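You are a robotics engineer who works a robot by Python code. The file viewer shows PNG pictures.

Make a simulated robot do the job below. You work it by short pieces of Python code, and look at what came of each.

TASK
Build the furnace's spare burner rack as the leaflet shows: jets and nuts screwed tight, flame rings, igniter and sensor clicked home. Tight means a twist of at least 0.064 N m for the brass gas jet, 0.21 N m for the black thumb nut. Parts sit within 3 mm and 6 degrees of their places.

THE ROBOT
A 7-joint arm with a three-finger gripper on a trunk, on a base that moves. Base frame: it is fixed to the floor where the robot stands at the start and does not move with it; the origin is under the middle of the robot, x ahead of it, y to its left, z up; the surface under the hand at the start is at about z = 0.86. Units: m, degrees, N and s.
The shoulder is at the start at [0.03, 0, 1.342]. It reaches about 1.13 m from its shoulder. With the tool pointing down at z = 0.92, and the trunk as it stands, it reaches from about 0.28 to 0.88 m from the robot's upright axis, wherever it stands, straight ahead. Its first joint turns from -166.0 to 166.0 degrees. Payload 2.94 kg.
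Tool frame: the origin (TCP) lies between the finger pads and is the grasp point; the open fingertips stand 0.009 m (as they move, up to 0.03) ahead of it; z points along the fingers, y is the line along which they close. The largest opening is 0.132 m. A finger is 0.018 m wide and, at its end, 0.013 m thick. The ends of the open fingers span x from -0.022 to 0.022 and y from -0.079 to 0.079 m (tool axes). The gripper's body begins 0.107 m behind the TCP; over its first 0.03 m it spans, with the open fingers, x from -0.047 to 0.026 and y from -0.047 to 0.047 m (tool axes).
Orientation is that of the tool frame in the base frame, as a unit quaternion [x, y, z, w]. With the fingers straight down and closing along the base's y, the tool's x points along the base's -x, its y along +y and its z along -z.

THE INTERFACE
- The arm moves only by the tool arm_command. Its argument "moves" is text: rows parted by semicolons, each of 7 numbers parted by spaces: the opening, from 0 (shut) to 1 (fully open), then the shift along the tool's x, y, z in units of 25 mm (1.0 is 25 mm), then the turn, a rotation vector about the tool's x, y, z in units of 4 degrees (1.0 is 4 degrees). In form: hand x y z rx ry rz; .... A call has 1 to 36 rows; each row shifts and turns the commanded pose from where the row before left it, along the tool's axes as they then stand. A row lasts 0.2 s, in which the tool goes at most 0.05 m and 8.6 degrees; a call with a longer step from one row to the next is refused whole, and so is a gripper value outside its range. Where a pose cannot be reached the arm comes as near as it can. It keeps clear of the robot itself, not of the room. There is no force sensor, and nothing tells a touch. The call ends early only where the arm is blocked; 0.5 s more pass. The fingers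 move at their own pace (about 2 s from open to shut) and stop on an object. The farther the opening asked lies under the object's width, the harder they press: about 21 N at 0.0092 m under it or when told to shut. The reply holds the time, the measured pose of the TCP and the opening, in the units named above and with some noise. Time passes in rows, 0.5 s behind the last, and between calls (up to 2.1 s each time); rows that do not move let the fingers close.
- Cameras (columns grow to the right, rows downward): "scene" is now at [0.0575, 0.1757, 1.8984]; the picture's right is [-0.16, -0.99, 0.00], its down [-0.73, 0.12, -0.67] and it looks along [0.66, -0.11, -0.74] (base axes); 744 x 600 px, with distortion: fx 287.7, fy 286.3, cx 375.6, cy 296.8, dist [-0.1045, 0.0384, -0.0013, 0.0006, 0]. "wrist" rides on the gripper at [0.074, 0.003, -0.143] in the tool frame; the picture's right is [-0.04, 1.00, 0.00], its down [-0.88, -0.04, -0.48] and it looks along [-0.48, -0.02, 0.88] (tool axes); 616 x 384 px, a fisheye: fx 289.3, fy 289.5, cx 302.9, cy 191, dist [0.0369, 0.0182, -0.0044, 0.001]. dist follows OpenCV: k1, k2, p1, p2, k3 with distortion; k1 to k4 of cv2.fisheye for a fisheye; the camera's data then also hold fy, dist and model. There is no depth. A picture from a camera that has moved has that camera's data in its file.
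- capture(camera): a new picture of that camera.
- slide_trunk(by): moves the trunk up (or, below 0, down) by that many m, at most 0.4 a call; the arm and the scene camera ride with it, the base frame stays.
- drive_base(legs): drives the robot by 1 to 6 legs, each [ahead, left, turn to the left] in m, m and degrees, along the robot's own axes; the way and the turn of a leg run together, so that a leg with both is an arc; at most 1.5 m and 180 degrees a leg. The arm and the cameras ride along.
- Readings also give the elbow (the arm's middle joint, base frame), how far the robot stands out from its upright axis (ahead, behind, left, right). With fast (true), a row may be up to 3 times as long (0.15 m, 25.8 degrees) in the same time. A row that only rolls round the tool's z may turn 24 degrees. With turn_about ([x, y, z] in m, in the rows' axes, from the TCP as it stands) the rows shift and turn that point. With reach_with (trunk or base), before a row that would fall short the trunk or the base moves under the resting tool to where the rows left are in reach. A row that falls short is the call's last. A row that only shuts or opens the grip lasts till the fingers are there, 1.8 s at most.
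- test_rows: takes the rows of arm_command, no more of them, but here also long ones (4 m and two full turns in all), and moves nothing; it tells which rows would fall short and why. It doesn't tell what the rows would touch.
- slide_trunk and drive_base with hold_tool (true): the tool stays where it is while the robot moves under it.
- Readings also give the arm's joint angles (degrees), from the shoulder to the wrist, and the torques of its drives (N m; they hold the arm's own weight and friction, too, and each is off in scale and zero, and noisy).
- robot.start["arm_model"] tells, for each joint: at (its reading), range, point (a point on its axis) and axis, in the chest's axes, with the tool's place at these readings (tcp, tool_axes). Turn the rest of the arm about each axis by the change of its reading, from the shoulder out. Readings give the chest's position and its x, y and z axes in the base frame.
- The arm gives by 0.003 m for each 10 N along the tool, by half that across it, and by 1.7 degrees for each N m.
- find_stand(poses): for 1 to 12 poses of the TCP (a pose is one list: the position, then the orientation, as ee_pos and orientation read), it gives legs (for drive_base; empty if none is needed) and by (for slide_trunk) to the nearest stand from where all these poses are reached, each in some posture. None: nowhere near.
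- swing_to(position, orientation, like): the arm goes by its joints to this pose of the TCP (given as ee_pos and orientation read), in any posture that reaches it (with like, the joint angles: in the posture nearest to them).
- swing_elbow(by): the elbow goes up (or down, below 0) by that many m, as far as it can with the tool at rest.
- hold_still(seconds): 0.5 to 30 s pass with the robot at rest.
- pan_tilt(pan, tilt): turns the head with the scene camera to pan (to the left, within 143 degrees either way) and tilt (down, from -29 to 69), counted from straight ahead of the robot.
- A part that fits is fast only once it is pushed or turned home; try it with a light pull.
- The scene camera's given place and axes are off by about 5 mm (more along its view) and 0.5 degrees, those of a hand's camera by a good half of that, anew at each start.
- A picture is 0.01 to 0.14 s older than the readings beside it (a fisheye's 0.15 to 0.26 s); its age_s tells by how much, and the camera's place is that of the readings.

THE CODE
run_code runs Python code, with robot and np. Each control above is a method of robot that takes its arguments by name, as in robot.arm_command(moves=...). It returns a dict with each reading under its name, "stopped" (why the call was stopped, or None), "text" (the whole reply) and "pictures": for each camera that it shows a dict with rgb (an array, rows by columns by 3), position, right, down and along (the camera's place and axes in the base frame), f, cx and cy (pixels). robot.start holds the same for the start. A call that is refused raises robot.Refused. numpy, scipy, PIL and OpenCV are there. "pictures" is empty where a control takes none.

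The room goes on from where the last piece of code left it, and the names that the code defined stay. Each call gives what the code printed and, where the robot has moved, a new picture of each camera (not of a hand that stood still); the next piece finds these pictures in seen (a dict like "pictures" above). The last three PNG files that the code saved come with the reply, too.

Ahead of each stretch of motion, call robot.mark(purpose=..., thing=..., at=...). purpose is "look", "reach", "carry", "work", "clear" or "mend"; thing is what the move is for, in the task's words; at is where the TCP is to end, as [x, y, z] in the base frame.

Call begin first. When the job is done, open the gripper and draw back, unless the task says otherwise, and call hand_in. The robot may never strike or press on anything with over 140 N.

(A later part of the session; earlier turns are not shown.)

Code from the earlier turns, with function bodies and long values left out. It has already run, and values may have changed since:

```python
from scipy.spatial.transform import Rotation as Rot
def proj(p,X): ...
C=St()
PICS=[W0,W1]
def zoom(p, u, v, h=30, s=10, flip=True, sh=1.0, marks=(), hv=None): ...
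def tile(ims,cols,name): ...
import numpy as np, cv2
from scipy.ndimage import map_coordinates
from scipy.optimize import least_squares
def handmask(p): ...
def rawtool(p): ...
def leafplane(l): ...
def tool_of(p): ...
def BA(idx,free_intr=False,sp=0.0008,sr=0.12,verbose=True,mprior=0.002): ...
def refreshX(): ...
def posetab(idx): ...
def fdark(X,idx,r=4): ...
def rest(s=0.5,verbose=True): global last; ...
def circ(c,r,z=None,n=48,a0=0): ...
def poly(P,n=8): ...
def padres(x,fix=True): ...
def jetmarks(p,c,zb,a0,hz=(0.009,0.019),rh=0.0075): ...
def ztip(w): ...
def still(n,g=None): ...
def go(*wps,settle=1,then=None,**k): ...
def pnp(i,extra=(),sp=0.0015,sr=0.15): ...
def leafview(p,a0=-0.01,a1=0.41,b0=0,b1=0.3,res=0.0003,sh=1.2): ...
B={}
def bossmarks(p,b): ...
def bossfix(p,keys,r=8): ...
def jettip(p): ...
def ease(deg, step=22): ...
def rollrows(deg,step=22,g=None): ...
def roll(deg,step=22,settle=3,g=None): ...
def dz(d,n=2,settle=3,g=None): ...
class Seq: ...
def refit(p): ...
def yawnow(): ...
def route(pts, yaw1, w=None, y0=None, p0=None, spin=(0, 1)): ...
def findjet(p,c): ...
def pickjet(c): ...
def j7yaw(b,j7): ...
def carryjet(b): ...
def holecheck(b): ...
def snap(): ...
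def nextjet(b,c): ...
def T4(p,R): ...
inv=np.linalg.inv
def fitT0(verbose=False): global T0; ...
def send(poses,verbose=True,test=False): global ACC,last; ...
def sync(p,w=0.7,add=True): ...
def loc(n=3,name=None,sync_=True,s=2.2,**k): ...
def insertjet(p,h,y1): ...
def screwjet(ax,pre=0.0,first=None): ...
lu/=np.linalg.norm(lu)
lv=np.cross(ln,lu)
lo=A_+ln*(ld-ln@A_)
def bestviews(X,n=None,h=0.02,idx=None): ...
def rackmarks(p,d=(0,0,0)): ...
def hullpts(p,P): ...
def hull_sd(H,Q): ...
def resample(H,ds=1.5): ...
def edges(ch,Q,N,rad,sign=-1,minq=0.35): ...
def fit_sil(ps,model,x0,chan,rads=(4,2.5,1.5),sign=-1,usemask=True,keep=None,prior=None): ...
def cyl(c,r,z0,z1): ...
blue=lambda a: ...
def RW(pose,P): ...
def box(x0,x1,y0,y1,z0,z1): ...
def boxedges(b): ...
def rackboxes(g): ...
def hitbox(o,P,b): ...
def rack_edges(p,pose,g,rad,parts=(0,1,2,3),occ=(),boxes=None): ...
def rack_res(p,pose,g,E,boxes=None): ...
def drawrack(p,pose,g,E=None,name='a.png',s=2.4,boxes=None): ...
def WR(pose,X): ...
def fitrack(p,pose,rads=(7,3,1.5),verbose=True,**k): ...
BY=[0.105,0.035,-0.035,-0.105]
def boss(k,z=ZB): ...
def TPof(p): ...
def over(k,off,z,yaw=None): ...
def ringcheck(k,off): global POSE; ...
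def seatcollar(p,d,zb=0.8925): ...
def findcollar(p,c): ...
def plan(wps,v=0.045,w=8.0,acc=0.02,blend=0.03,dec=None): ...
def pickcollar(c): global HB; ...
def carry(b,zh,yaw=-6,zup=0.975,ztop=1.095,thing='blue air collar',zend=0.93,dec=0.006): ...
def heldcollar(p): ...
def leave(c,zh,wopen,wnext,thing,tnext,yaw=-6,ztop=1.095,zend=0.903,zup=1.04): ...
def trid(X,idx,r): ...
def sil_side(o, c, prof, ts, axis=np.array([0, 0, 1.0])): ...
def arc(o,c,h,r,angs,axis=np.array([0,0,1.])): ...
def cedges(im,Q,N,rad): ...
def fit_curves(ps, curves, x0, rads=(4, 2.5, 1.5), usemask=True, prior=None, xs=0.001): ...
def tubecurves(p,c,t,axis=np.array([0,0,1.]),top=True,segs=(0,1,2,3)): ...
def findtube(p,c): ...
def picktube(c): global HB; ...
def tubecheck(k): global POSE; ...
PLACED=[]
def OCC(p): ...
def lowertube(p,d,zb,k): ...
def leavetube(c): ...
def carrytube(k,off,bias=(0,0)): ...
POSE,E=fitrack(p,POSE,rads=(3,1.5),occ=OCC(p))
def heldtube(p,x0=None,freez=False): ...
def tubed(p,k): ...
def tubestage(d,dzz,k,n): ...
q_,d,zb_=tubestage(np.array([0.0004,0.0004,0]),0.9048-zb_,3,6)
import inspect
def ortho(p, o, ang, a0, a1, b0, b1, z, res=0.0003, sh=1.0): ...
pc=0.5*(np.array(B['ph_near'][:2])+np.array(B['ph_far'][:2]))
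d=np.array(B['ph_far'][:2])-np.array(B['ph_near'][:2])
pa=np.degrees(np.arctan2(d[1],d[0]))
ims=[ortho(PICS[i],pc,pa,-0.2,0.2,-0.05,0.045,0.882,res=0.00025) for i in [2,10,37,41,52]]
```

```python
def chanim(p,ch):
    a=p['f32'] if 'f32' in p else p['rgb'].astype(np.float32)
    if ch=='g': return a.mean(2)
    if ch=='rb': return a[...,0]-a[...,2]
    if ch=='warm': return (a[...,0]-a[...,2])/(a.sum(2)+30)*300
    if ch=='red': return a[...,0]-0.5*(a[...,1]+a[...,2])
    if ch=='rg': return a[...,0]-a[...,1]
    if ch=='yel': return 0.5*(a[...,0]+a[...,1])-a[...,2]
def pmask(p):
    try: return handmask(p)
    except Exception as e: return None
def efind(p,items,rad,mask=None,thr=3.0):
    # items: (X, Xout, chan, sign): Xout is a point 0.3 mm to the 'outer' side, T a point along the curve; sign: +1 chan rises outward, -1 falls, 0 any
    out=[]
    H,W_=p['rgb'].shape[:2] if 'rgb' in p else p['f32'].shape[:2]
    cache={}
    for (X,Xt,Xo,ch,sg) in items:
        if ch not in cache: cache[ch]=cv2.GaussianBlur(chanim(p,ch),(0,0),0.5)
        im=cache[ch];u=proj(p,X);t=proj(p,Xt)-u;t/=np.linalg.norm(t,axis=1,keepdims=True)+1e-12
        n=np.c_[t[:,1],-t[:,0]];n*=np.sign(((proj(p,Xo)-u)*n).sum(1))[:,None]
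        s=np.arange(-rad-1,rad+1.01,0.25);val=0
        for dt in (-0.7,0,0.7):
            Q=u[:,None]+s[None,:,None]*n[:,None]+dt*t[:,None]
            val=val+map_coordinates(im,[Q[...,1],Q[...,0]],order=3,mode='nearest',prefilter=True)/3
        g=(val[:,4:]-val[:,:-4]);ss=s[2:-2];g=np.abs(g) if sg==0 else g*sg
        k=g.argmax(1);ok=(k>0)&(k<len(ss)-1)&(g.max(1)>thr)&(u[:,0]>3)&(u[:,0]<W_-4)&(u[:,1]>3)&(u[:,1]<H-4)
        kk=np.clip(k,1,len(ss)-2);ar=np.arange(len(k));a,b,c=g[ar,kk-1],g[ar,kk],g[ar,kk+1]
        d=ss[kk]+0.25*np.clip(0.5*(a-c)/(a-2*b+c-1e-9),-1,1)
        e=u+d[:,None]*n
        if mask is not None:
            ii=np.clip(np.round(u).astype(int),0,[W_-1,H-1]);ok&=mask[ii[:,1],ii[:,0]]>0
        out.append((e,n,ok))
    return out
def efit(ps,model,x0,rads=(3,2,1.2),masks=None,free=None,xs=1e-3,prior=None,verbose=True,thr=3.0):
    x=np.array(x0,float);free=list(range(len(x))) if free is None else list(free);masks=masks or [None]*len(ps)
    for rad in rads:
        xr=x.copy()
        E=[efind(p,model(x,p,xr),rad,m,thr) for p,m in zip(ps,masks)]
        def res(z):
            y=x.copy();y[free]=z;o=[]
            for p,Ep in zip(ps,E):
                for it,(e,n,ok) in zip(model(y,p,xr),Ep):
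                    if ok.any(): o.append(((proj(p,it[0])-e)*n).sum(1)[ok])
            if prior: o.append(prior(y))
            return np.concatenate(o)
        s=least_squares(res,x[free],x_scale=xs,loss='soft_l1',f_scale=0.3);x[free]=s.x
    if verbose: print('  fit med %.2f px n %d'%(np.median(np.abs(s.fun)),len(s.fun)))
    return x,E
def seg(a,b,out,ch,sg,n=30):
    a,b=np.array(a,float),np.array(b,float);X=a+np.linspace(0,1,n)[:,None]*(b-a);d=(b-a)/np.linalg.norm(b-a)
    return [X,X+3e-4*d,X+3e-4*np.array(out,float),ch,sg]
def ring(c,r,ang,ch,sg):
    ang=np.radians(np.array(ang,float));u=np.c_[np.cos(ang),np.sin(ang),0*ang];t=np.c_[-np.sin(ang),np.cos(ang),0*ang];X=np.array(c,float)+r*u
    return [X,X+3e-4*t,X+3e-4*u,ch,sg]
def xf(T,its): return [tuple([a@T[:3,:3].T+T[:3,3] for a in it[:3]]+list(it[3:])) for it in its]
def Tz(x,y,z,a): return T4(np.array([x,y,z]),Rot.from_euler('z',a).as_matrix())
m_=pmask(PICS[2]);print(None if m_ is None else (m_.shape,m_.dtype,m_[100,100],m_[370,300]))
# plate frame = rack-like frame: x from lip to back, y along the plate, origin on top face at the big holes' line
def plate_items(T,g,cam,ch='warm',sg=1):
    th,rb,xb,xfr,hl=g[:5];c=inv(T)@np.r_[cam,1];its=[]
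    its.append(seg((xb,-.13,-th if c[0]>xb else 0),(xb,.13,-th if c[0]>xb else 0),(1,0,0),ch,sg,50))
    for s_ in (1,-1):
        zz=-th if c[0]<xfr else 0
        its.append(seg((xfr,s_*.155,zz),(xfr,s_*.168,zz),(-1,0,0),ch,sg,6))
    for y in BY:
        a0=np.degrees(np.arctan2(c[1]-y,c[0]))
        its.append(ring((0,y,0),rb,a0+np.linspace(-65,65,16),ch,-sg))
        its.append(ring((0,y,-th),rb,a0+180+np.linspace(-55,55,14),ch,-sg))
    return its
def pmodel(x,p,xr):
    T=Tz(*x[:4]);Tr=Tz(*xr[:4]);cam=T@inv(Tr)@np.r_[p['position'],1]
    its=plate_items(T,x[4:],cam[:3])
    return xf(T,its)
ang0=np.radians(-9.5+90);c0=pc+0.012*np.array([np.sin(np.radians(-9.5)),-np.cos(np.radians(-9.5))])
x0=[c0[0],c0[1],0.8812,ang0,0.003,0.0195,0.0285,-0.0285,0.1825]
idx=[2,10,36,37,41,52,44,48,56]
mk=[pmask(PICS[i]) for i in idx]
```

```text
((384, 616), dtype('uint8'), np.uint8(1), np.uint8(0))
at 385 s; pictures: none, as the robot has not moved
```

```python
PX,E=efit([PICS[i] for i in idx],pmodel,x0,masks=mk,free=range(8),thr=5)
print(PX.round(4),np.degrees(PX[3]))
for i,m in zip(idx,mk):
    x,_=efit([PICS[i]],pmodel,PX,masks=[m],free=[0,1,3],rads=(1.5,1.2),thr=5,verbose=False);print(i,((x-PX)[:2]*1e3).round(2),np.degrees(x[3]-PX[3]).round(2))
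TPL=Tz(*PX[:4])
def drawE(p,its,E,u,v,h,hv,s,flip=False):
    mk_=[(proj(p,np.vstack([it[0] for it in its])),(0,255,255))]
    if E is not None: mk_.append((np.vstack([e[ok] for e,n,ok in E]),(255,0,255)))
    return zoom(p,u,v,h,s,flip=flip,marks=mk_,hv=hv)
p=PICS[37];a=drawE(p,pmodel(PX,p,PX),E[3],150,190,90,140,5)
p=PICS[52];b=drawE(p,pmodel(PX,p,PX),E[5],180,130,90,140,5)
tile([a,b],2,'a.png')
```

```text
fit med 0.27 px n 926
[ 0.7502  0.1152  0.8815  1.4029  0.0034  0.0192  0.0289 -0.0291  0.1825] 80.38222773337014
2 [ 0.41 -0.14] 0.12
10 [0.2  0.11] 0.1
36 [0.17 0.11] 0.13
37 [0.   0.37] 0.05
41 [0.12 0.1 ] 0.08
52 [-0.16 -0.24] 0.1
44 [-0.51 -0.02] -0.53
48 [-0.25  0.18] -0.01
56 [-0.13 -0.08] 0.16
at 385 s; pictures: a.png
```

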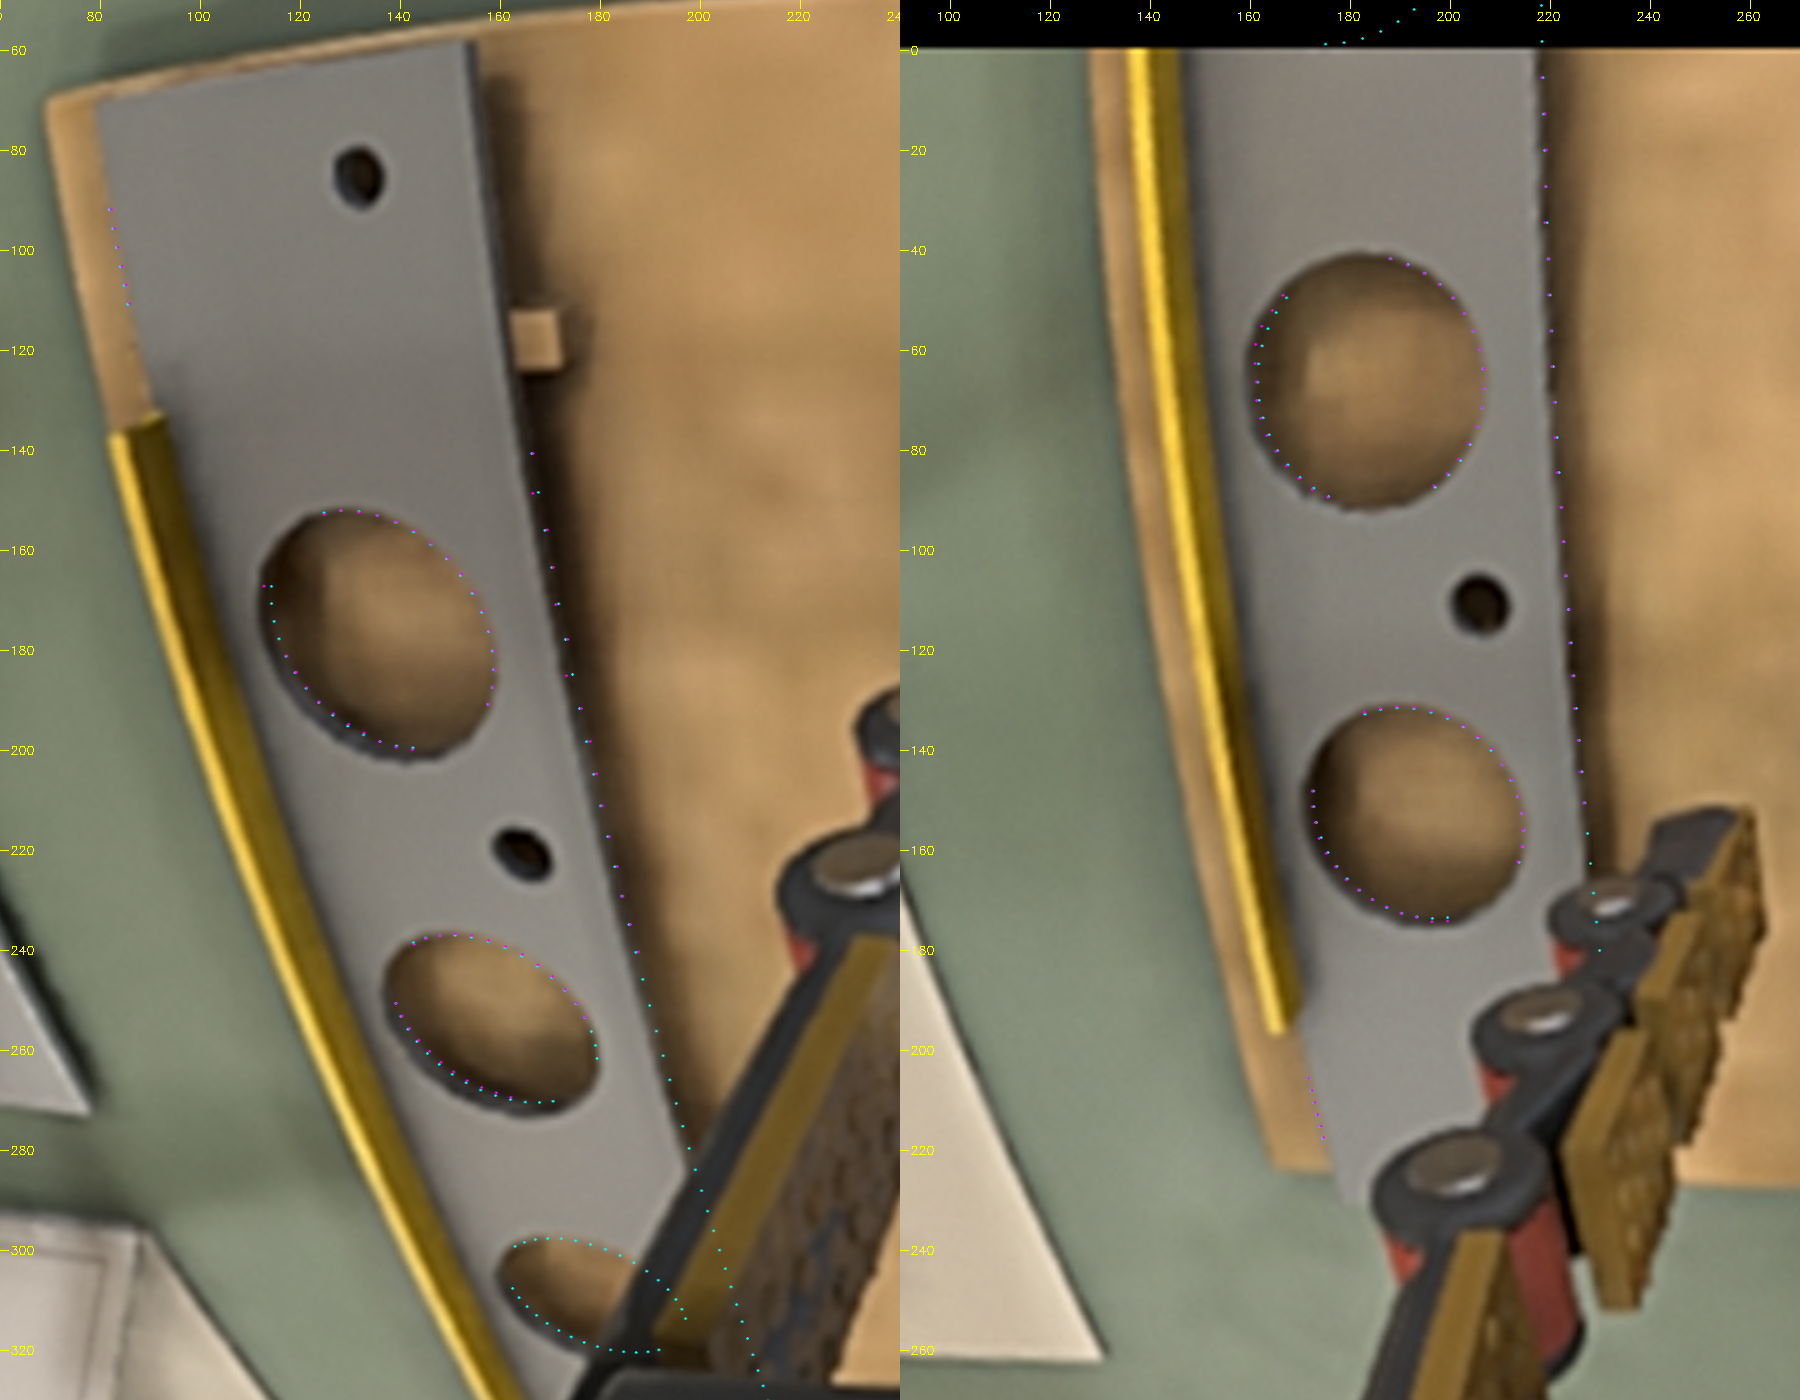

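```python
q_=PICS[79];PLACED.append(3);sync(q_,0.0,add=False)
b=C.p.copy()
robot.mark(purpose='clear',thing='burner tube',at=[0.676,-0.185,1.10])
s=Seq().dz(0.001).grip(0.052)
wp=[((b[0],b[1],1.075),-6,0.052),((b[0]+0.004,b[1]+0.03,1.10),-6.5,0.078),((0.676,-0.185,1.10),-7,0.078)]
s.path(wp,w=8.3,acc=0.012,dec=0.008,blend=0.025).run(settle=4)
p80=loc(5,'a.png',sync=False);sync(p80,0.0,add=False)
POSE_,E=fitrack(p80,POSE,rads=(3,1.5),occ=OCC(p80)[:4])
```

```text
tool [ 0.6589 -0.297   1.0296] resid mm [-2.3  1.2  0.7] deg [-0.15  0.2  -0.31]
t 388.5 cmd [ 0.676 -0.185  1.1  ] yaw -7.0 | err mm [-1.1  0.3  0.6] deg [ 0.11 -0.01 -0.34] w 0.0775 
   q [37.7, 34.4, 26.4, 67.9, 0.3, 51.3, -39.7] tau [0.74, -41.68, -21.06, -6.42, 0.16, 0.39, 0.11] trunk 0.134
pic 80 {'board': 41, 'leaf': 25} (66, np.float64(0.18)) 80: [ 0.4 -0.8  0.1][0.01 0.14 0.05] | [-0.6  0.8  0.7][0.06 0.13 0.03] | [-1.7  1.1  1.3][ 0.17  0.12 -0.31] | 
  tool [ 0.6743 -0.1839  1.1013] resid mm [-1.7  1.1  1.3] deg [ 0.17  0.12 -0.31]
rack [ 0.6715 -0.1928 -0.1074] deg -6.16 shift mm [0.3  0.12] ddeg 0.14 med 0.19 333
at 389 s; pictures: scene, wrist, a.png
```

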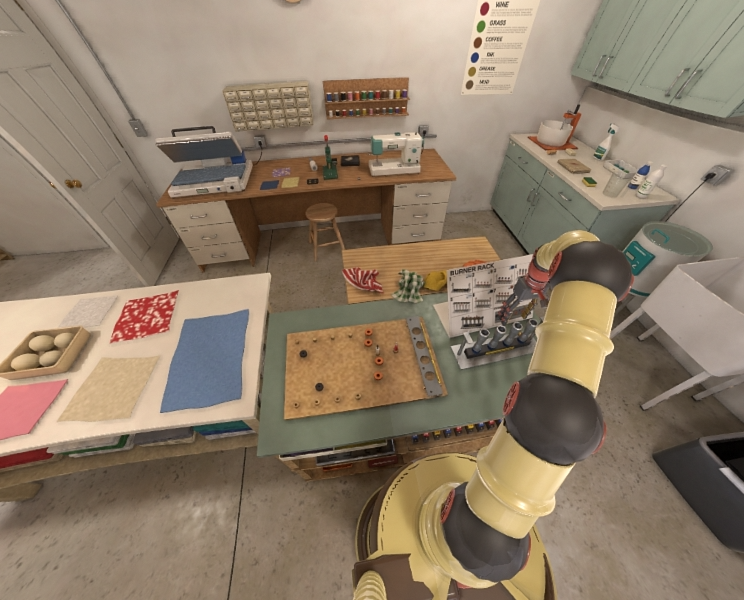

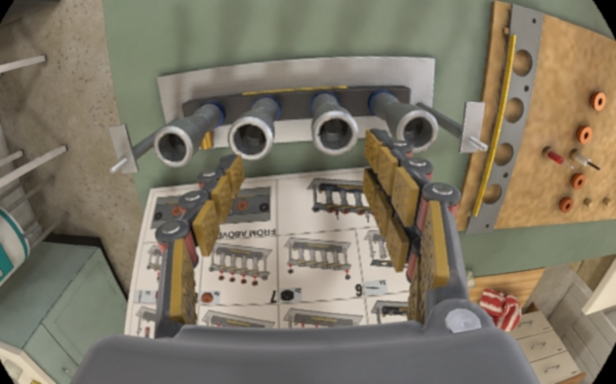

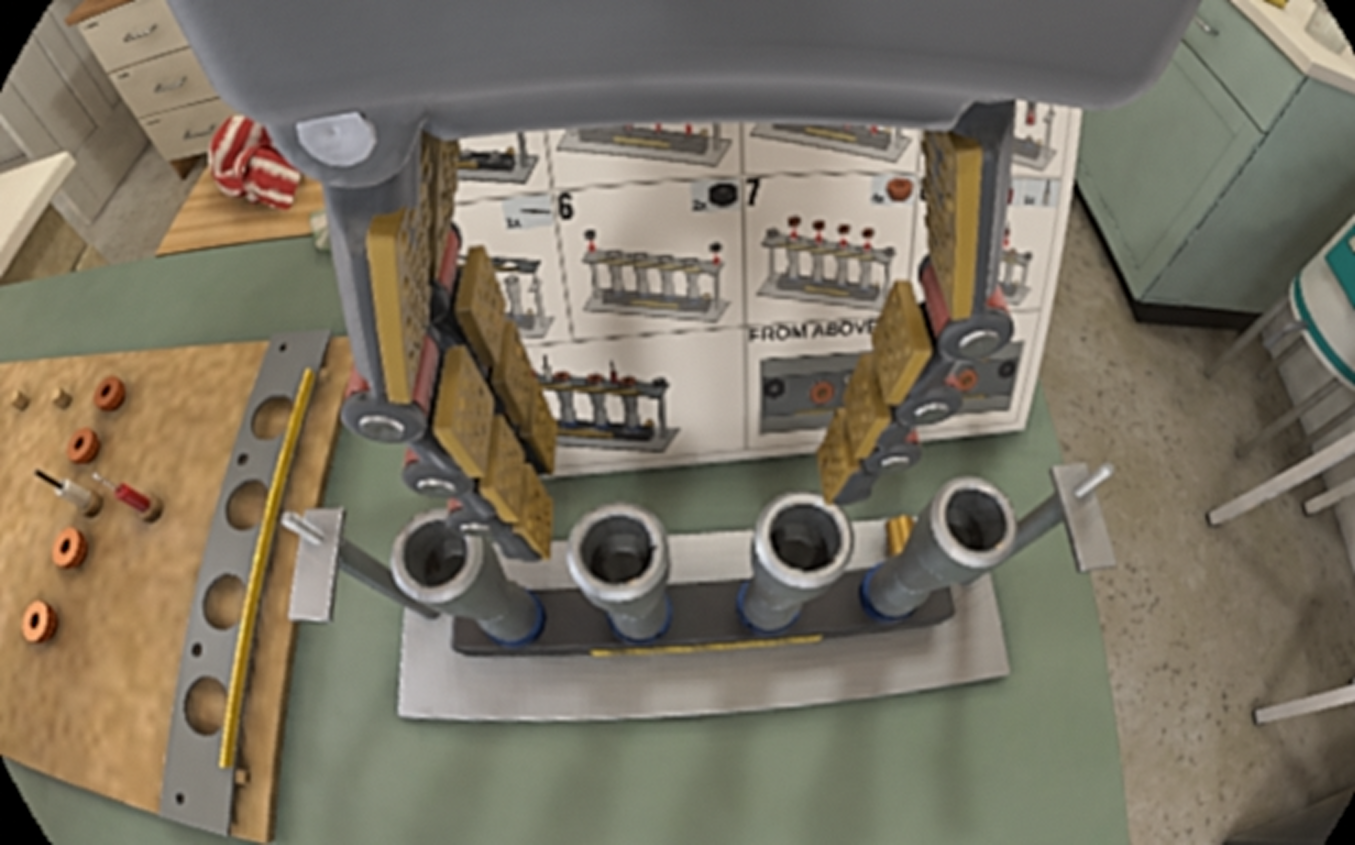

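```python
POSE=POSE_
p=p80
TRK=Tz(POSE[0],POSE[1],0,POSE[2])
ims=[]
for k in range(4):
    c=RW(POSE,np.array([[0,BY[k],1.020]]))[0];u=proj(p,c[None])[0]
    ims.append(zoom(p,u[0],u[1],30,8,marks=[(proj(p,circ(c,0.0188)),(0,255,255)),(proj(p,circ(c,0.0134)),(255,0,255))]))
for y in (0.1675,-0.1675):
    c=RW(POSE,np.array([[0.012,y,1.0045],[0.012,y,1.0295]]));u=proj(p,c).mean(0)
    ims.append(zoom(p,u[0],u[1],30,8,marks=[(proj(p,circ(c[0],0.003,n=12)),(0,255,255)),(proj(p,circ(c[1],0.003,n=12)),(255,0,255))]))
tile(ims,4,'a.png')
```

```text
at 389 s; pictures: a.png
```

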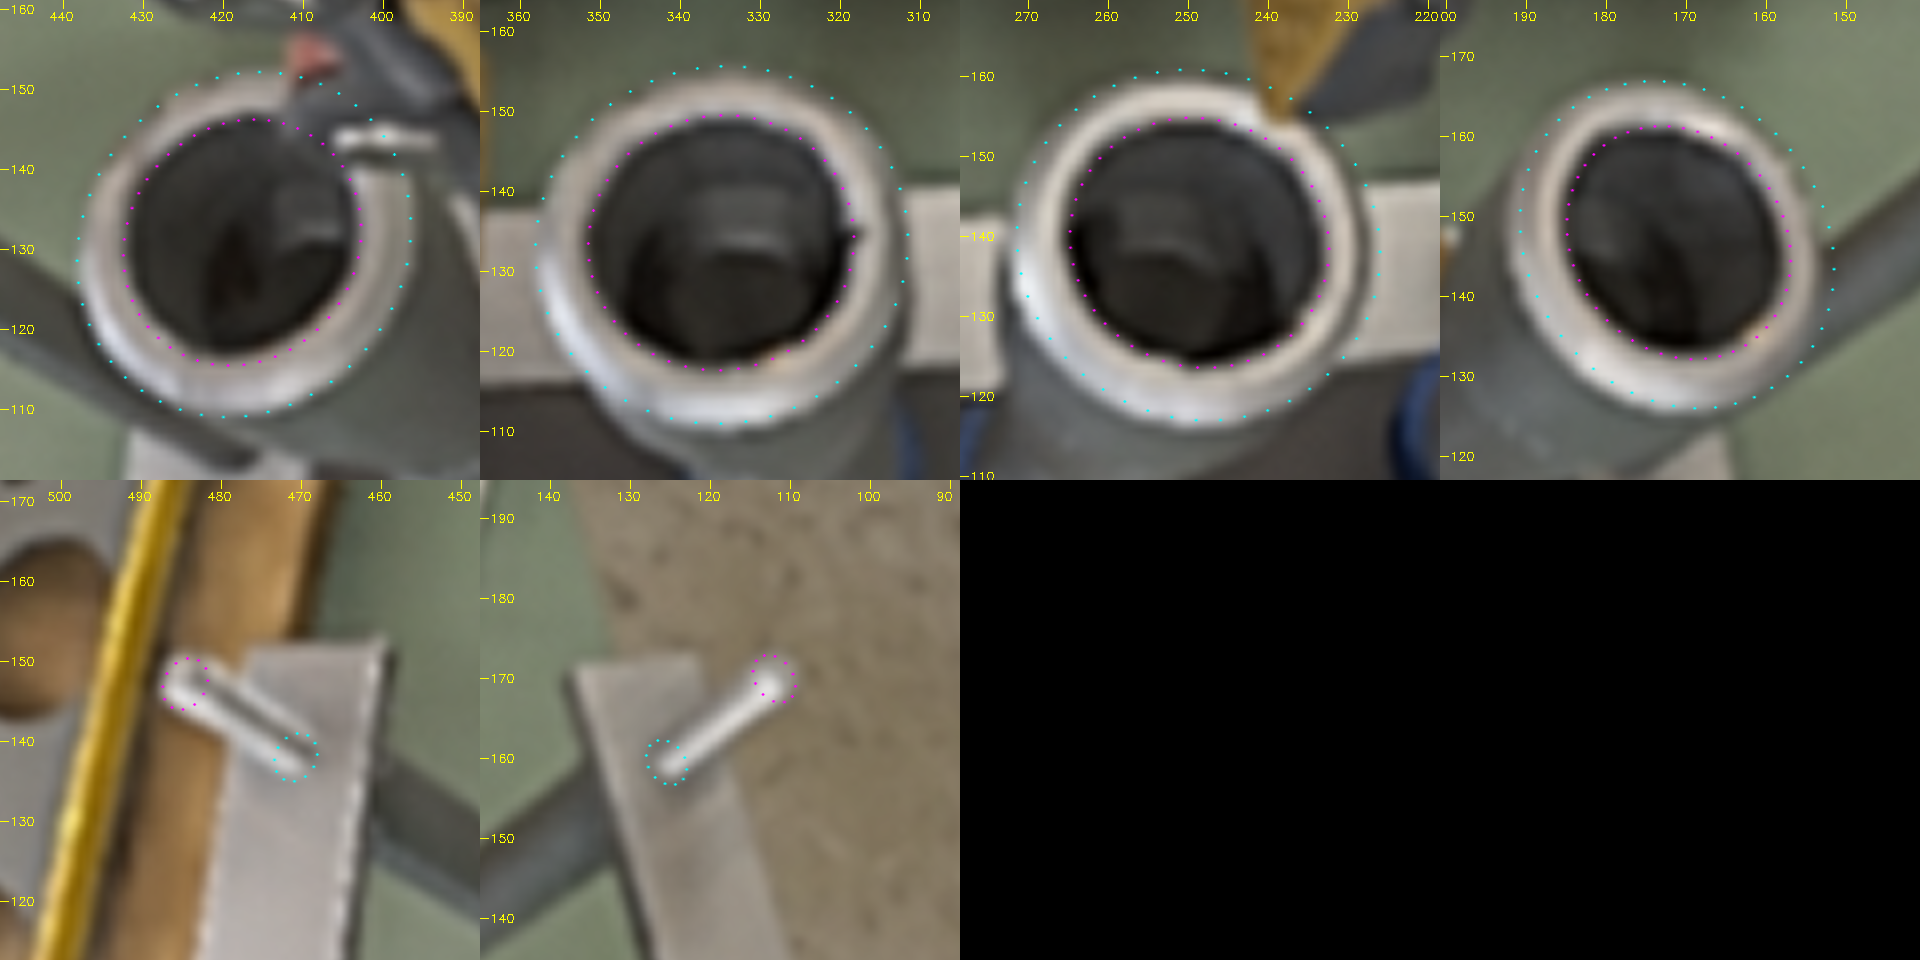

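```python
def tubetop(p,k,z=1.020,T=None,mask=None,verbose=True,x0=None):
    T=Tz(POSE[0],POSE[1],0,POSE[2]) if T is None else T
    md=lambda x,p,xr: xf(T,[ring((x[0],BY[k]+x[1],z),x[2],np.arange(0,360,10),'g',1)])
    x,E=efit([p],md,[0,0,0.0131] if x0 is None else x0,rads=(2.5,1.5),masks=[mask],verbose=False,thr=10)
    if verbose: print('tube',k,(x*1e3).round(2),E[0][0][2].sum())
    return x
for z in (1.020,1.019):
    TT=[tubetop(p80,k,z,mask=pmask(p80)) for k in range(4)]
c=PX[:2];YP=np.degrees(PX[3])-90+0.08;print(c,YP)
robot.mark(purpose='reach',thing='plate',at=[c[0],c[1],0.9015])
wp=route([(0.70,0.0,1.095),(c[0],c[1]-0.004,1.02),(c[0],c[1],0.935)],YP,w=0.08)
Seq().path(wp,w=8.3,acc=0.014,dec=0.007,blend=0.05).run(settle=5)
p81=loc(4,'a.png',sync=False);sync(p81,0.0,add=False)
x,E=efit([p81],pmodel,PX,masks=[pmask(p81)],free=[0,1,3],rads=(2.5,1.5,1.2),thr=5);print(((x-PX)[:2]*1e3).round(2),np.degrees(x[3]-PX[3]).round(2))
Tt=T4(*tool_of(p81));rel=inv(Tz(*x[:4]))@Tt;print('tool in plate frame',rel[:3,3].round(4),rel[:3,:3].round(4))
```

```text
tube 0 [ 0.84  0.08 13.21] 25
tube 1 [1.000e-02 1.200e-01 1.332e+01] 36
tube 2 [ 0.18  0.57 13.52] 30
tube 3 [ 0.41  0.91 13.3 ] 36
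tube 0 [ 1.16  0.49 13.26] 25
tube 1 [ 0.32  0.21 13.38] 36
tube 2 [ 0.49  0.35 13.58] 30
tube 3 [ 0.72  0.38 13.36] 36
[0.7501599  0.11518644] -9.537772266629856
t 393.4 cmd [0.7502 0.1152 0.935 ] yaw -9.5 | err mm [-1.5 -0.6 -0.5] deg [ 0.01  0.11 -0.33] w 0.0801 
   q [11.4, 34.4, 39.0, 78.3, 0.0, 28.0, -10.8] tau [0.95, -39.71, -18.16, -3.23, 0.25, 0.34, 0.04] trunk 0.134
pic 81 {'board': 14, 'leaf': 25} (39, np.float64(0.18)) 81: [-0.5  1.2  1.2][-0.    0.03  0.08] | [-0.4  2.   0.2][-0.08  0.01  0.06] | [-1.8  1.4 -0.3][-0.07  0.12 -0.27] | 
  tool [0.7483 0.1166 0.9347] resid mm [-1.8  1.4 -0.3] deg [-0.07  0.12 -0.27]
  fit med 0.23 px n 156
[ 0.25 -0.15] 0.21
tool in plate frame [0.0012 0.0023 0.0532] [[ 0.0071  1.     -0.0015]
 [ 1.     -0.0071  0.0019]
 [ 0.0019 -0.0015 -1.    ]]
at 393 s; pictures: scene, wrist, a.png
```

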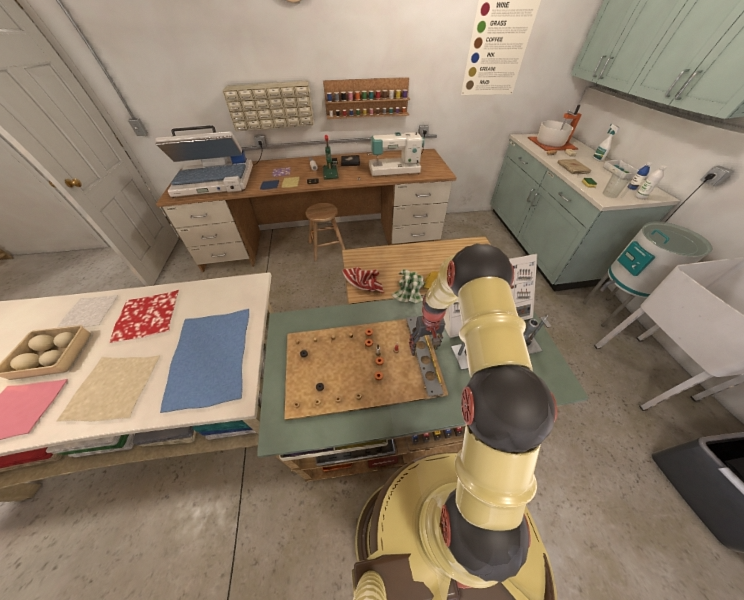

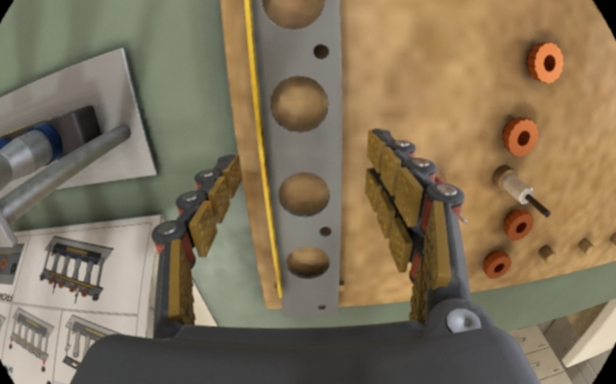

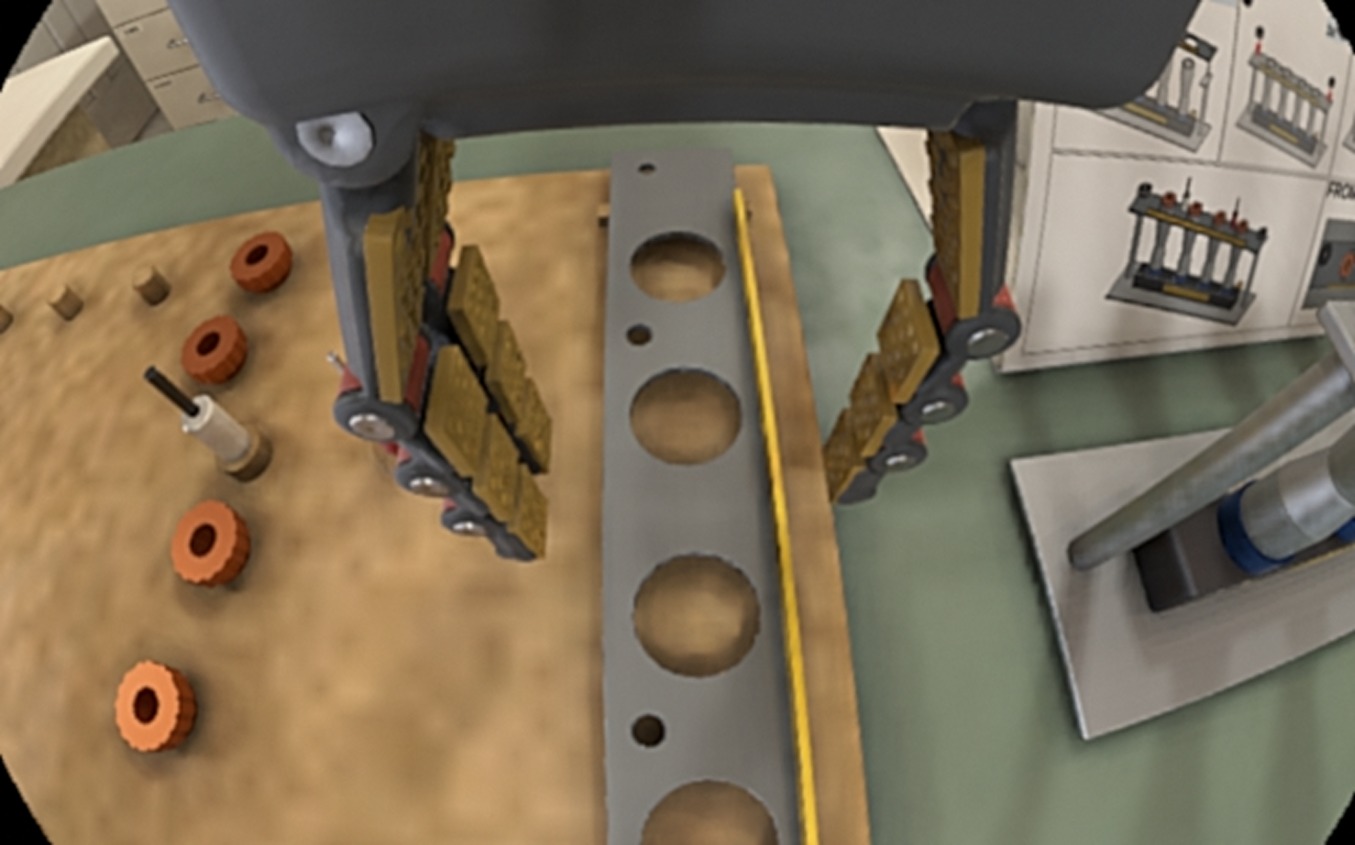

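```python
sync(p81,0.85,add=True)
c=x[:2]
robot.mark(purpose='reach',thing='plate',at=[c[0],c[1],0.9015])
s=Seq().path([((c[0],c[1],0.915),YP+0.35,0.072),((c[0],c[1],0.9017),YP+0.35,0.072)],v=0.015,acc=0.008,dec=0.004,blend=0.005).add(1).grip(0.059).grip(0.044)
s.run(settle=2)
p82=loc(4,'a.png',sync=False);sync(p82,0.0,add=False)
x,E=efit([p82],pmodel,PX,masks=[pmask(p82)],free=[0,1,2,3],rads=(2.5,1.5,1.2),thr=5);print(((x-PX)[:3]*1e3).round(2),np.degrees(x[3]-PX[3]).round(2))
Tt=T4(*tool_of(p82));rel=inv(Tz(*x[:4]))@Tt;print('tool in plate frame',rel[:3,3].round(4),rel[:3,:3].round(4))
```

```text
tool [0.7483 0.1166 0.9347] resid mm [-1.7  1.4 -0.3] deg [-0.07  0.12 -0.27]
t 396.1 cmd [0.7504 0.115  0.9017] yaw -9.2 | err mm [ 1.  -1.5 -1.1] deg [-0.11  0.01 -0.1 ] w 0.0576 
   q [11.4, 38.3, 39.4, 75.8, -0.1, 26.3, -11.3] tau [0.76, -40.5, -17.89, -2.92, 0.09, -0.11, 0.28] trunk 0.134
pic 82 {'board': 10, 'leaf': 18} (28, np.float64(0.19)) 82: [-0.1  0.   1.1][ 0.03 -0.02  0.03] | [0.3 1.2 0.5][ 0.02  0.15 -0.02] | [ 1.3 -0.4 -0.6][-0.09  0.16 -0.12] | 
  tool [0.7517 0.1147 0.9011] resid mm [-0.2  0.8 -0.9] deg [-0.09  0.16 -0.12]
  fit med 0.28 px n 131
[ 0.33 -0.19 -0.39] 0.16
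tool in plate frame [-0.0001 -0.0013  0.02  ] [[-0.0026  1.     -0.002 ]
 [ 1.      0.0026  0.0025]
 [ 0.0025 -0.002  -1.    ]]
at 396 s; pictures: scene, wrist, a.png
```

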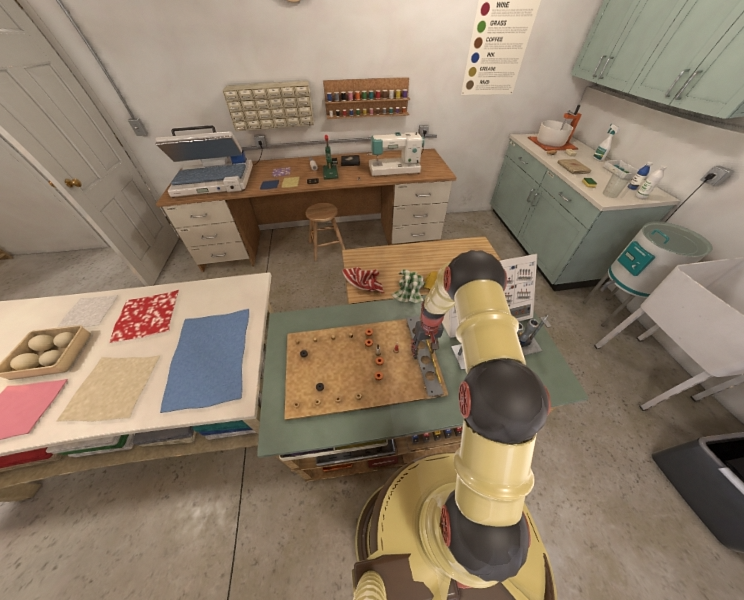

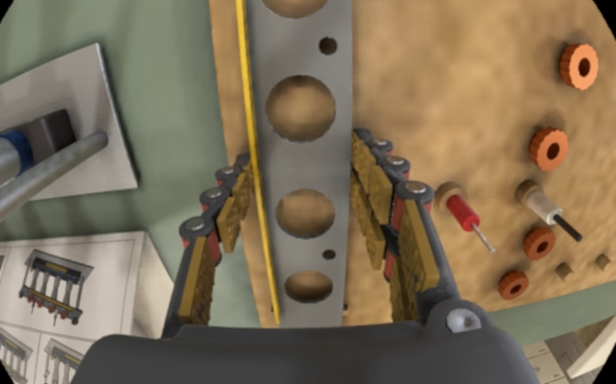

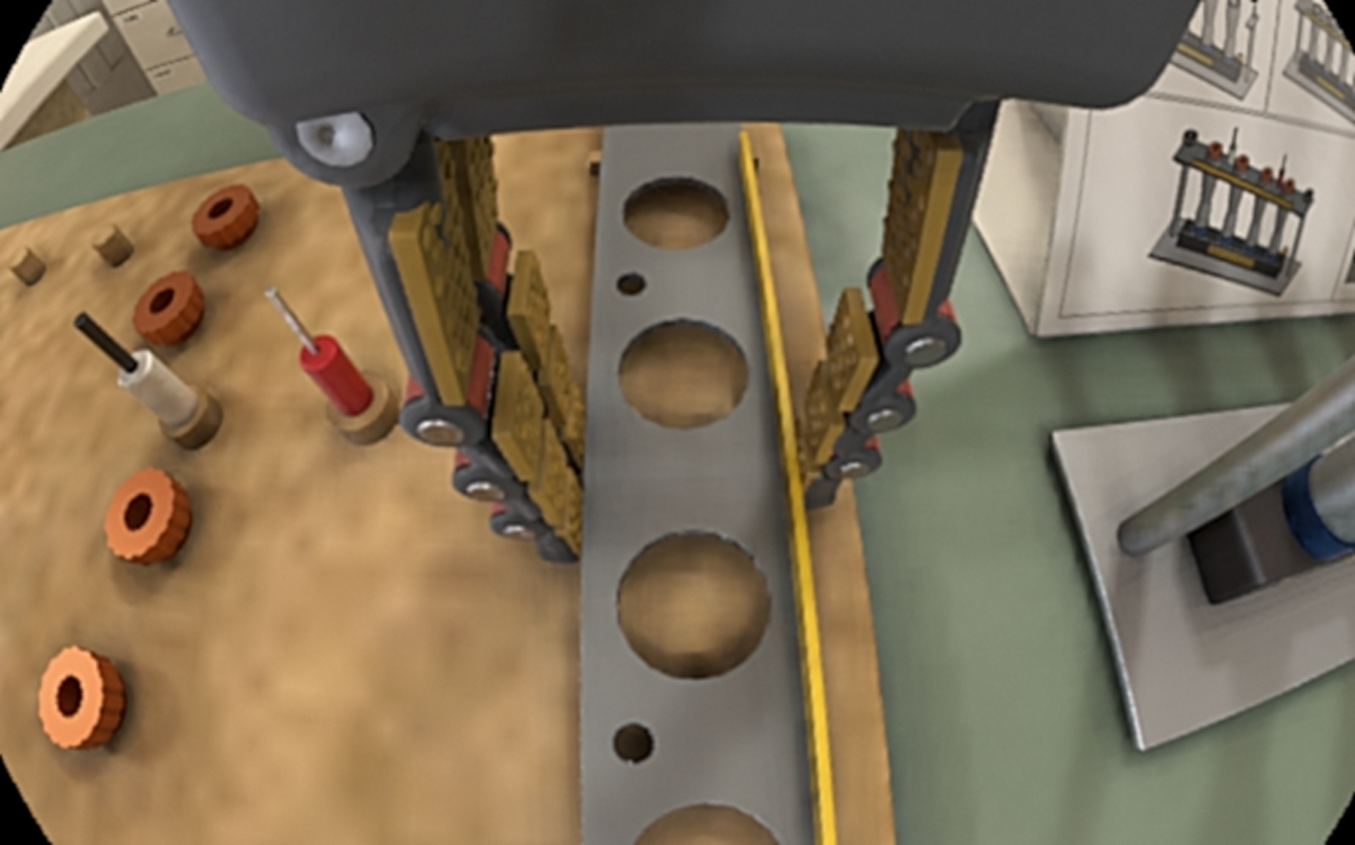

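```python
robot.mark(purpose='carry',thing='plate',at=[POSE[0],POSE[1],1.025])
Seq().path([((C.p[0],C.p[1],0.935),yawnow(),None)],v=0.015,acc=0.005,dec=0.008).run(settle=4)
p83=loc(5,None,sync=False);sync(p83,0.0,add=False)
HP0=inv(rel)   # plate in tool frame
def T6(x): return T4(np.array(x[:3]),Rot.from_rotvec(x[3:6]).as_matrix())
def plate_held_items(T,g,cam,ch,sg,side=True):
    th,rb,xb,xfr,hl=g[:5];c=inv(T)@np.r_[cam,1];its=[]
    if side:
        its.append(seg((xb,.03,0),(xb,.11,0),(1,0,0),ch,sg,30));its.append(seg((xb,-.075,0),(xb,-.16,0),(1,0,0),ch,sg,20))
    for y in BY:
        a0=np.degrees(np.arctan2(c[1]-y,c[0]))
        its.append(ring((0,y,0),rb,a0+np.linspace(-75,75,24),ch,-sg))
        its.append(ring((0,y,-th),rb,a0+180+np.linspace(-65,65,20),ch,-sg))
    return its
def heldplate(p,H0,free=range(6),ch='warm',sg=1,rads=(3,2,1.2),thr=5):
    Tp=TPof(p);Tp['rgb']=p['rgb']
    md=lambda x,q,xr: xf(H0@T6(x),plate_held_items(H0,PX[4:],q['position'],ch,sg))
    x,E=efit([Tp],md,np.zeros(6),rads=rads,masks=[pmask(p)],free=free,xs=np.array([1e-3]*3+[5e-3]*3)[list(free)],thr=thr)
    print('  held plate change mm',(x[:3]*1e3).round(2),'deg',np.degrees(x[3:]).round(2))
    return H0@T6(x),drawE(Tp,md(x,Tp,x),E[0],303,170,70,170,5)
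H1,a=heldplate(p82,HP0);H2,b=heldplate(p83,HP0);tile([a,b],2,'a.png')
print(lo,lu,lv)
```

```text
t 398.0 cmd [0.7519 0.1139 0.935 ] yaw -9.2 | err mm [-0.4 -0.9 -1.1] deg [-0.11  0.01 -0.1 ] w 0.0576 
   q [11.5, 34.8, 38.8, 77.9, 0.0, 28.3, -11.4] tau [0.91, -40.64, -19.59, -3.57, 0.11, 0.4, 0.15] trunk 0.134
pic 83 {'board': 14, 'leaf': 25} (39, np.float64(0.25)) 83: [ 0.8 -0.1  2.8][-0.03 -0.04 -0.01] | [ 0.5  1.  -1. ][-0.01  0.1  -0.02] | [ 0.1  0.2 -2.1][-0.12  0.11 -0.12] | 
  tool [0.752  0.114  0.9329] resid mm [ 0.1  0.2 -2.1] deg [-0.12  0.11 -0.12]
  fit med 0.28 px n 188
  held plate change mm [-0.08  0.02  0.44] deg [ 0.29 -0.4   0.01]
  fit med 0.52 px n 176
  held plate change mm [-0.11  0.    0.58] deg [-0.72  0.13 -0.06]
[ 0.7884525  -0.03770773  0.86731652] [-0.06686612 -0.99776196  0.        ] [ 0.49933307 -0.03346336  0.86576364]
at 398 s; pictures: scene, wrist, a.png
```

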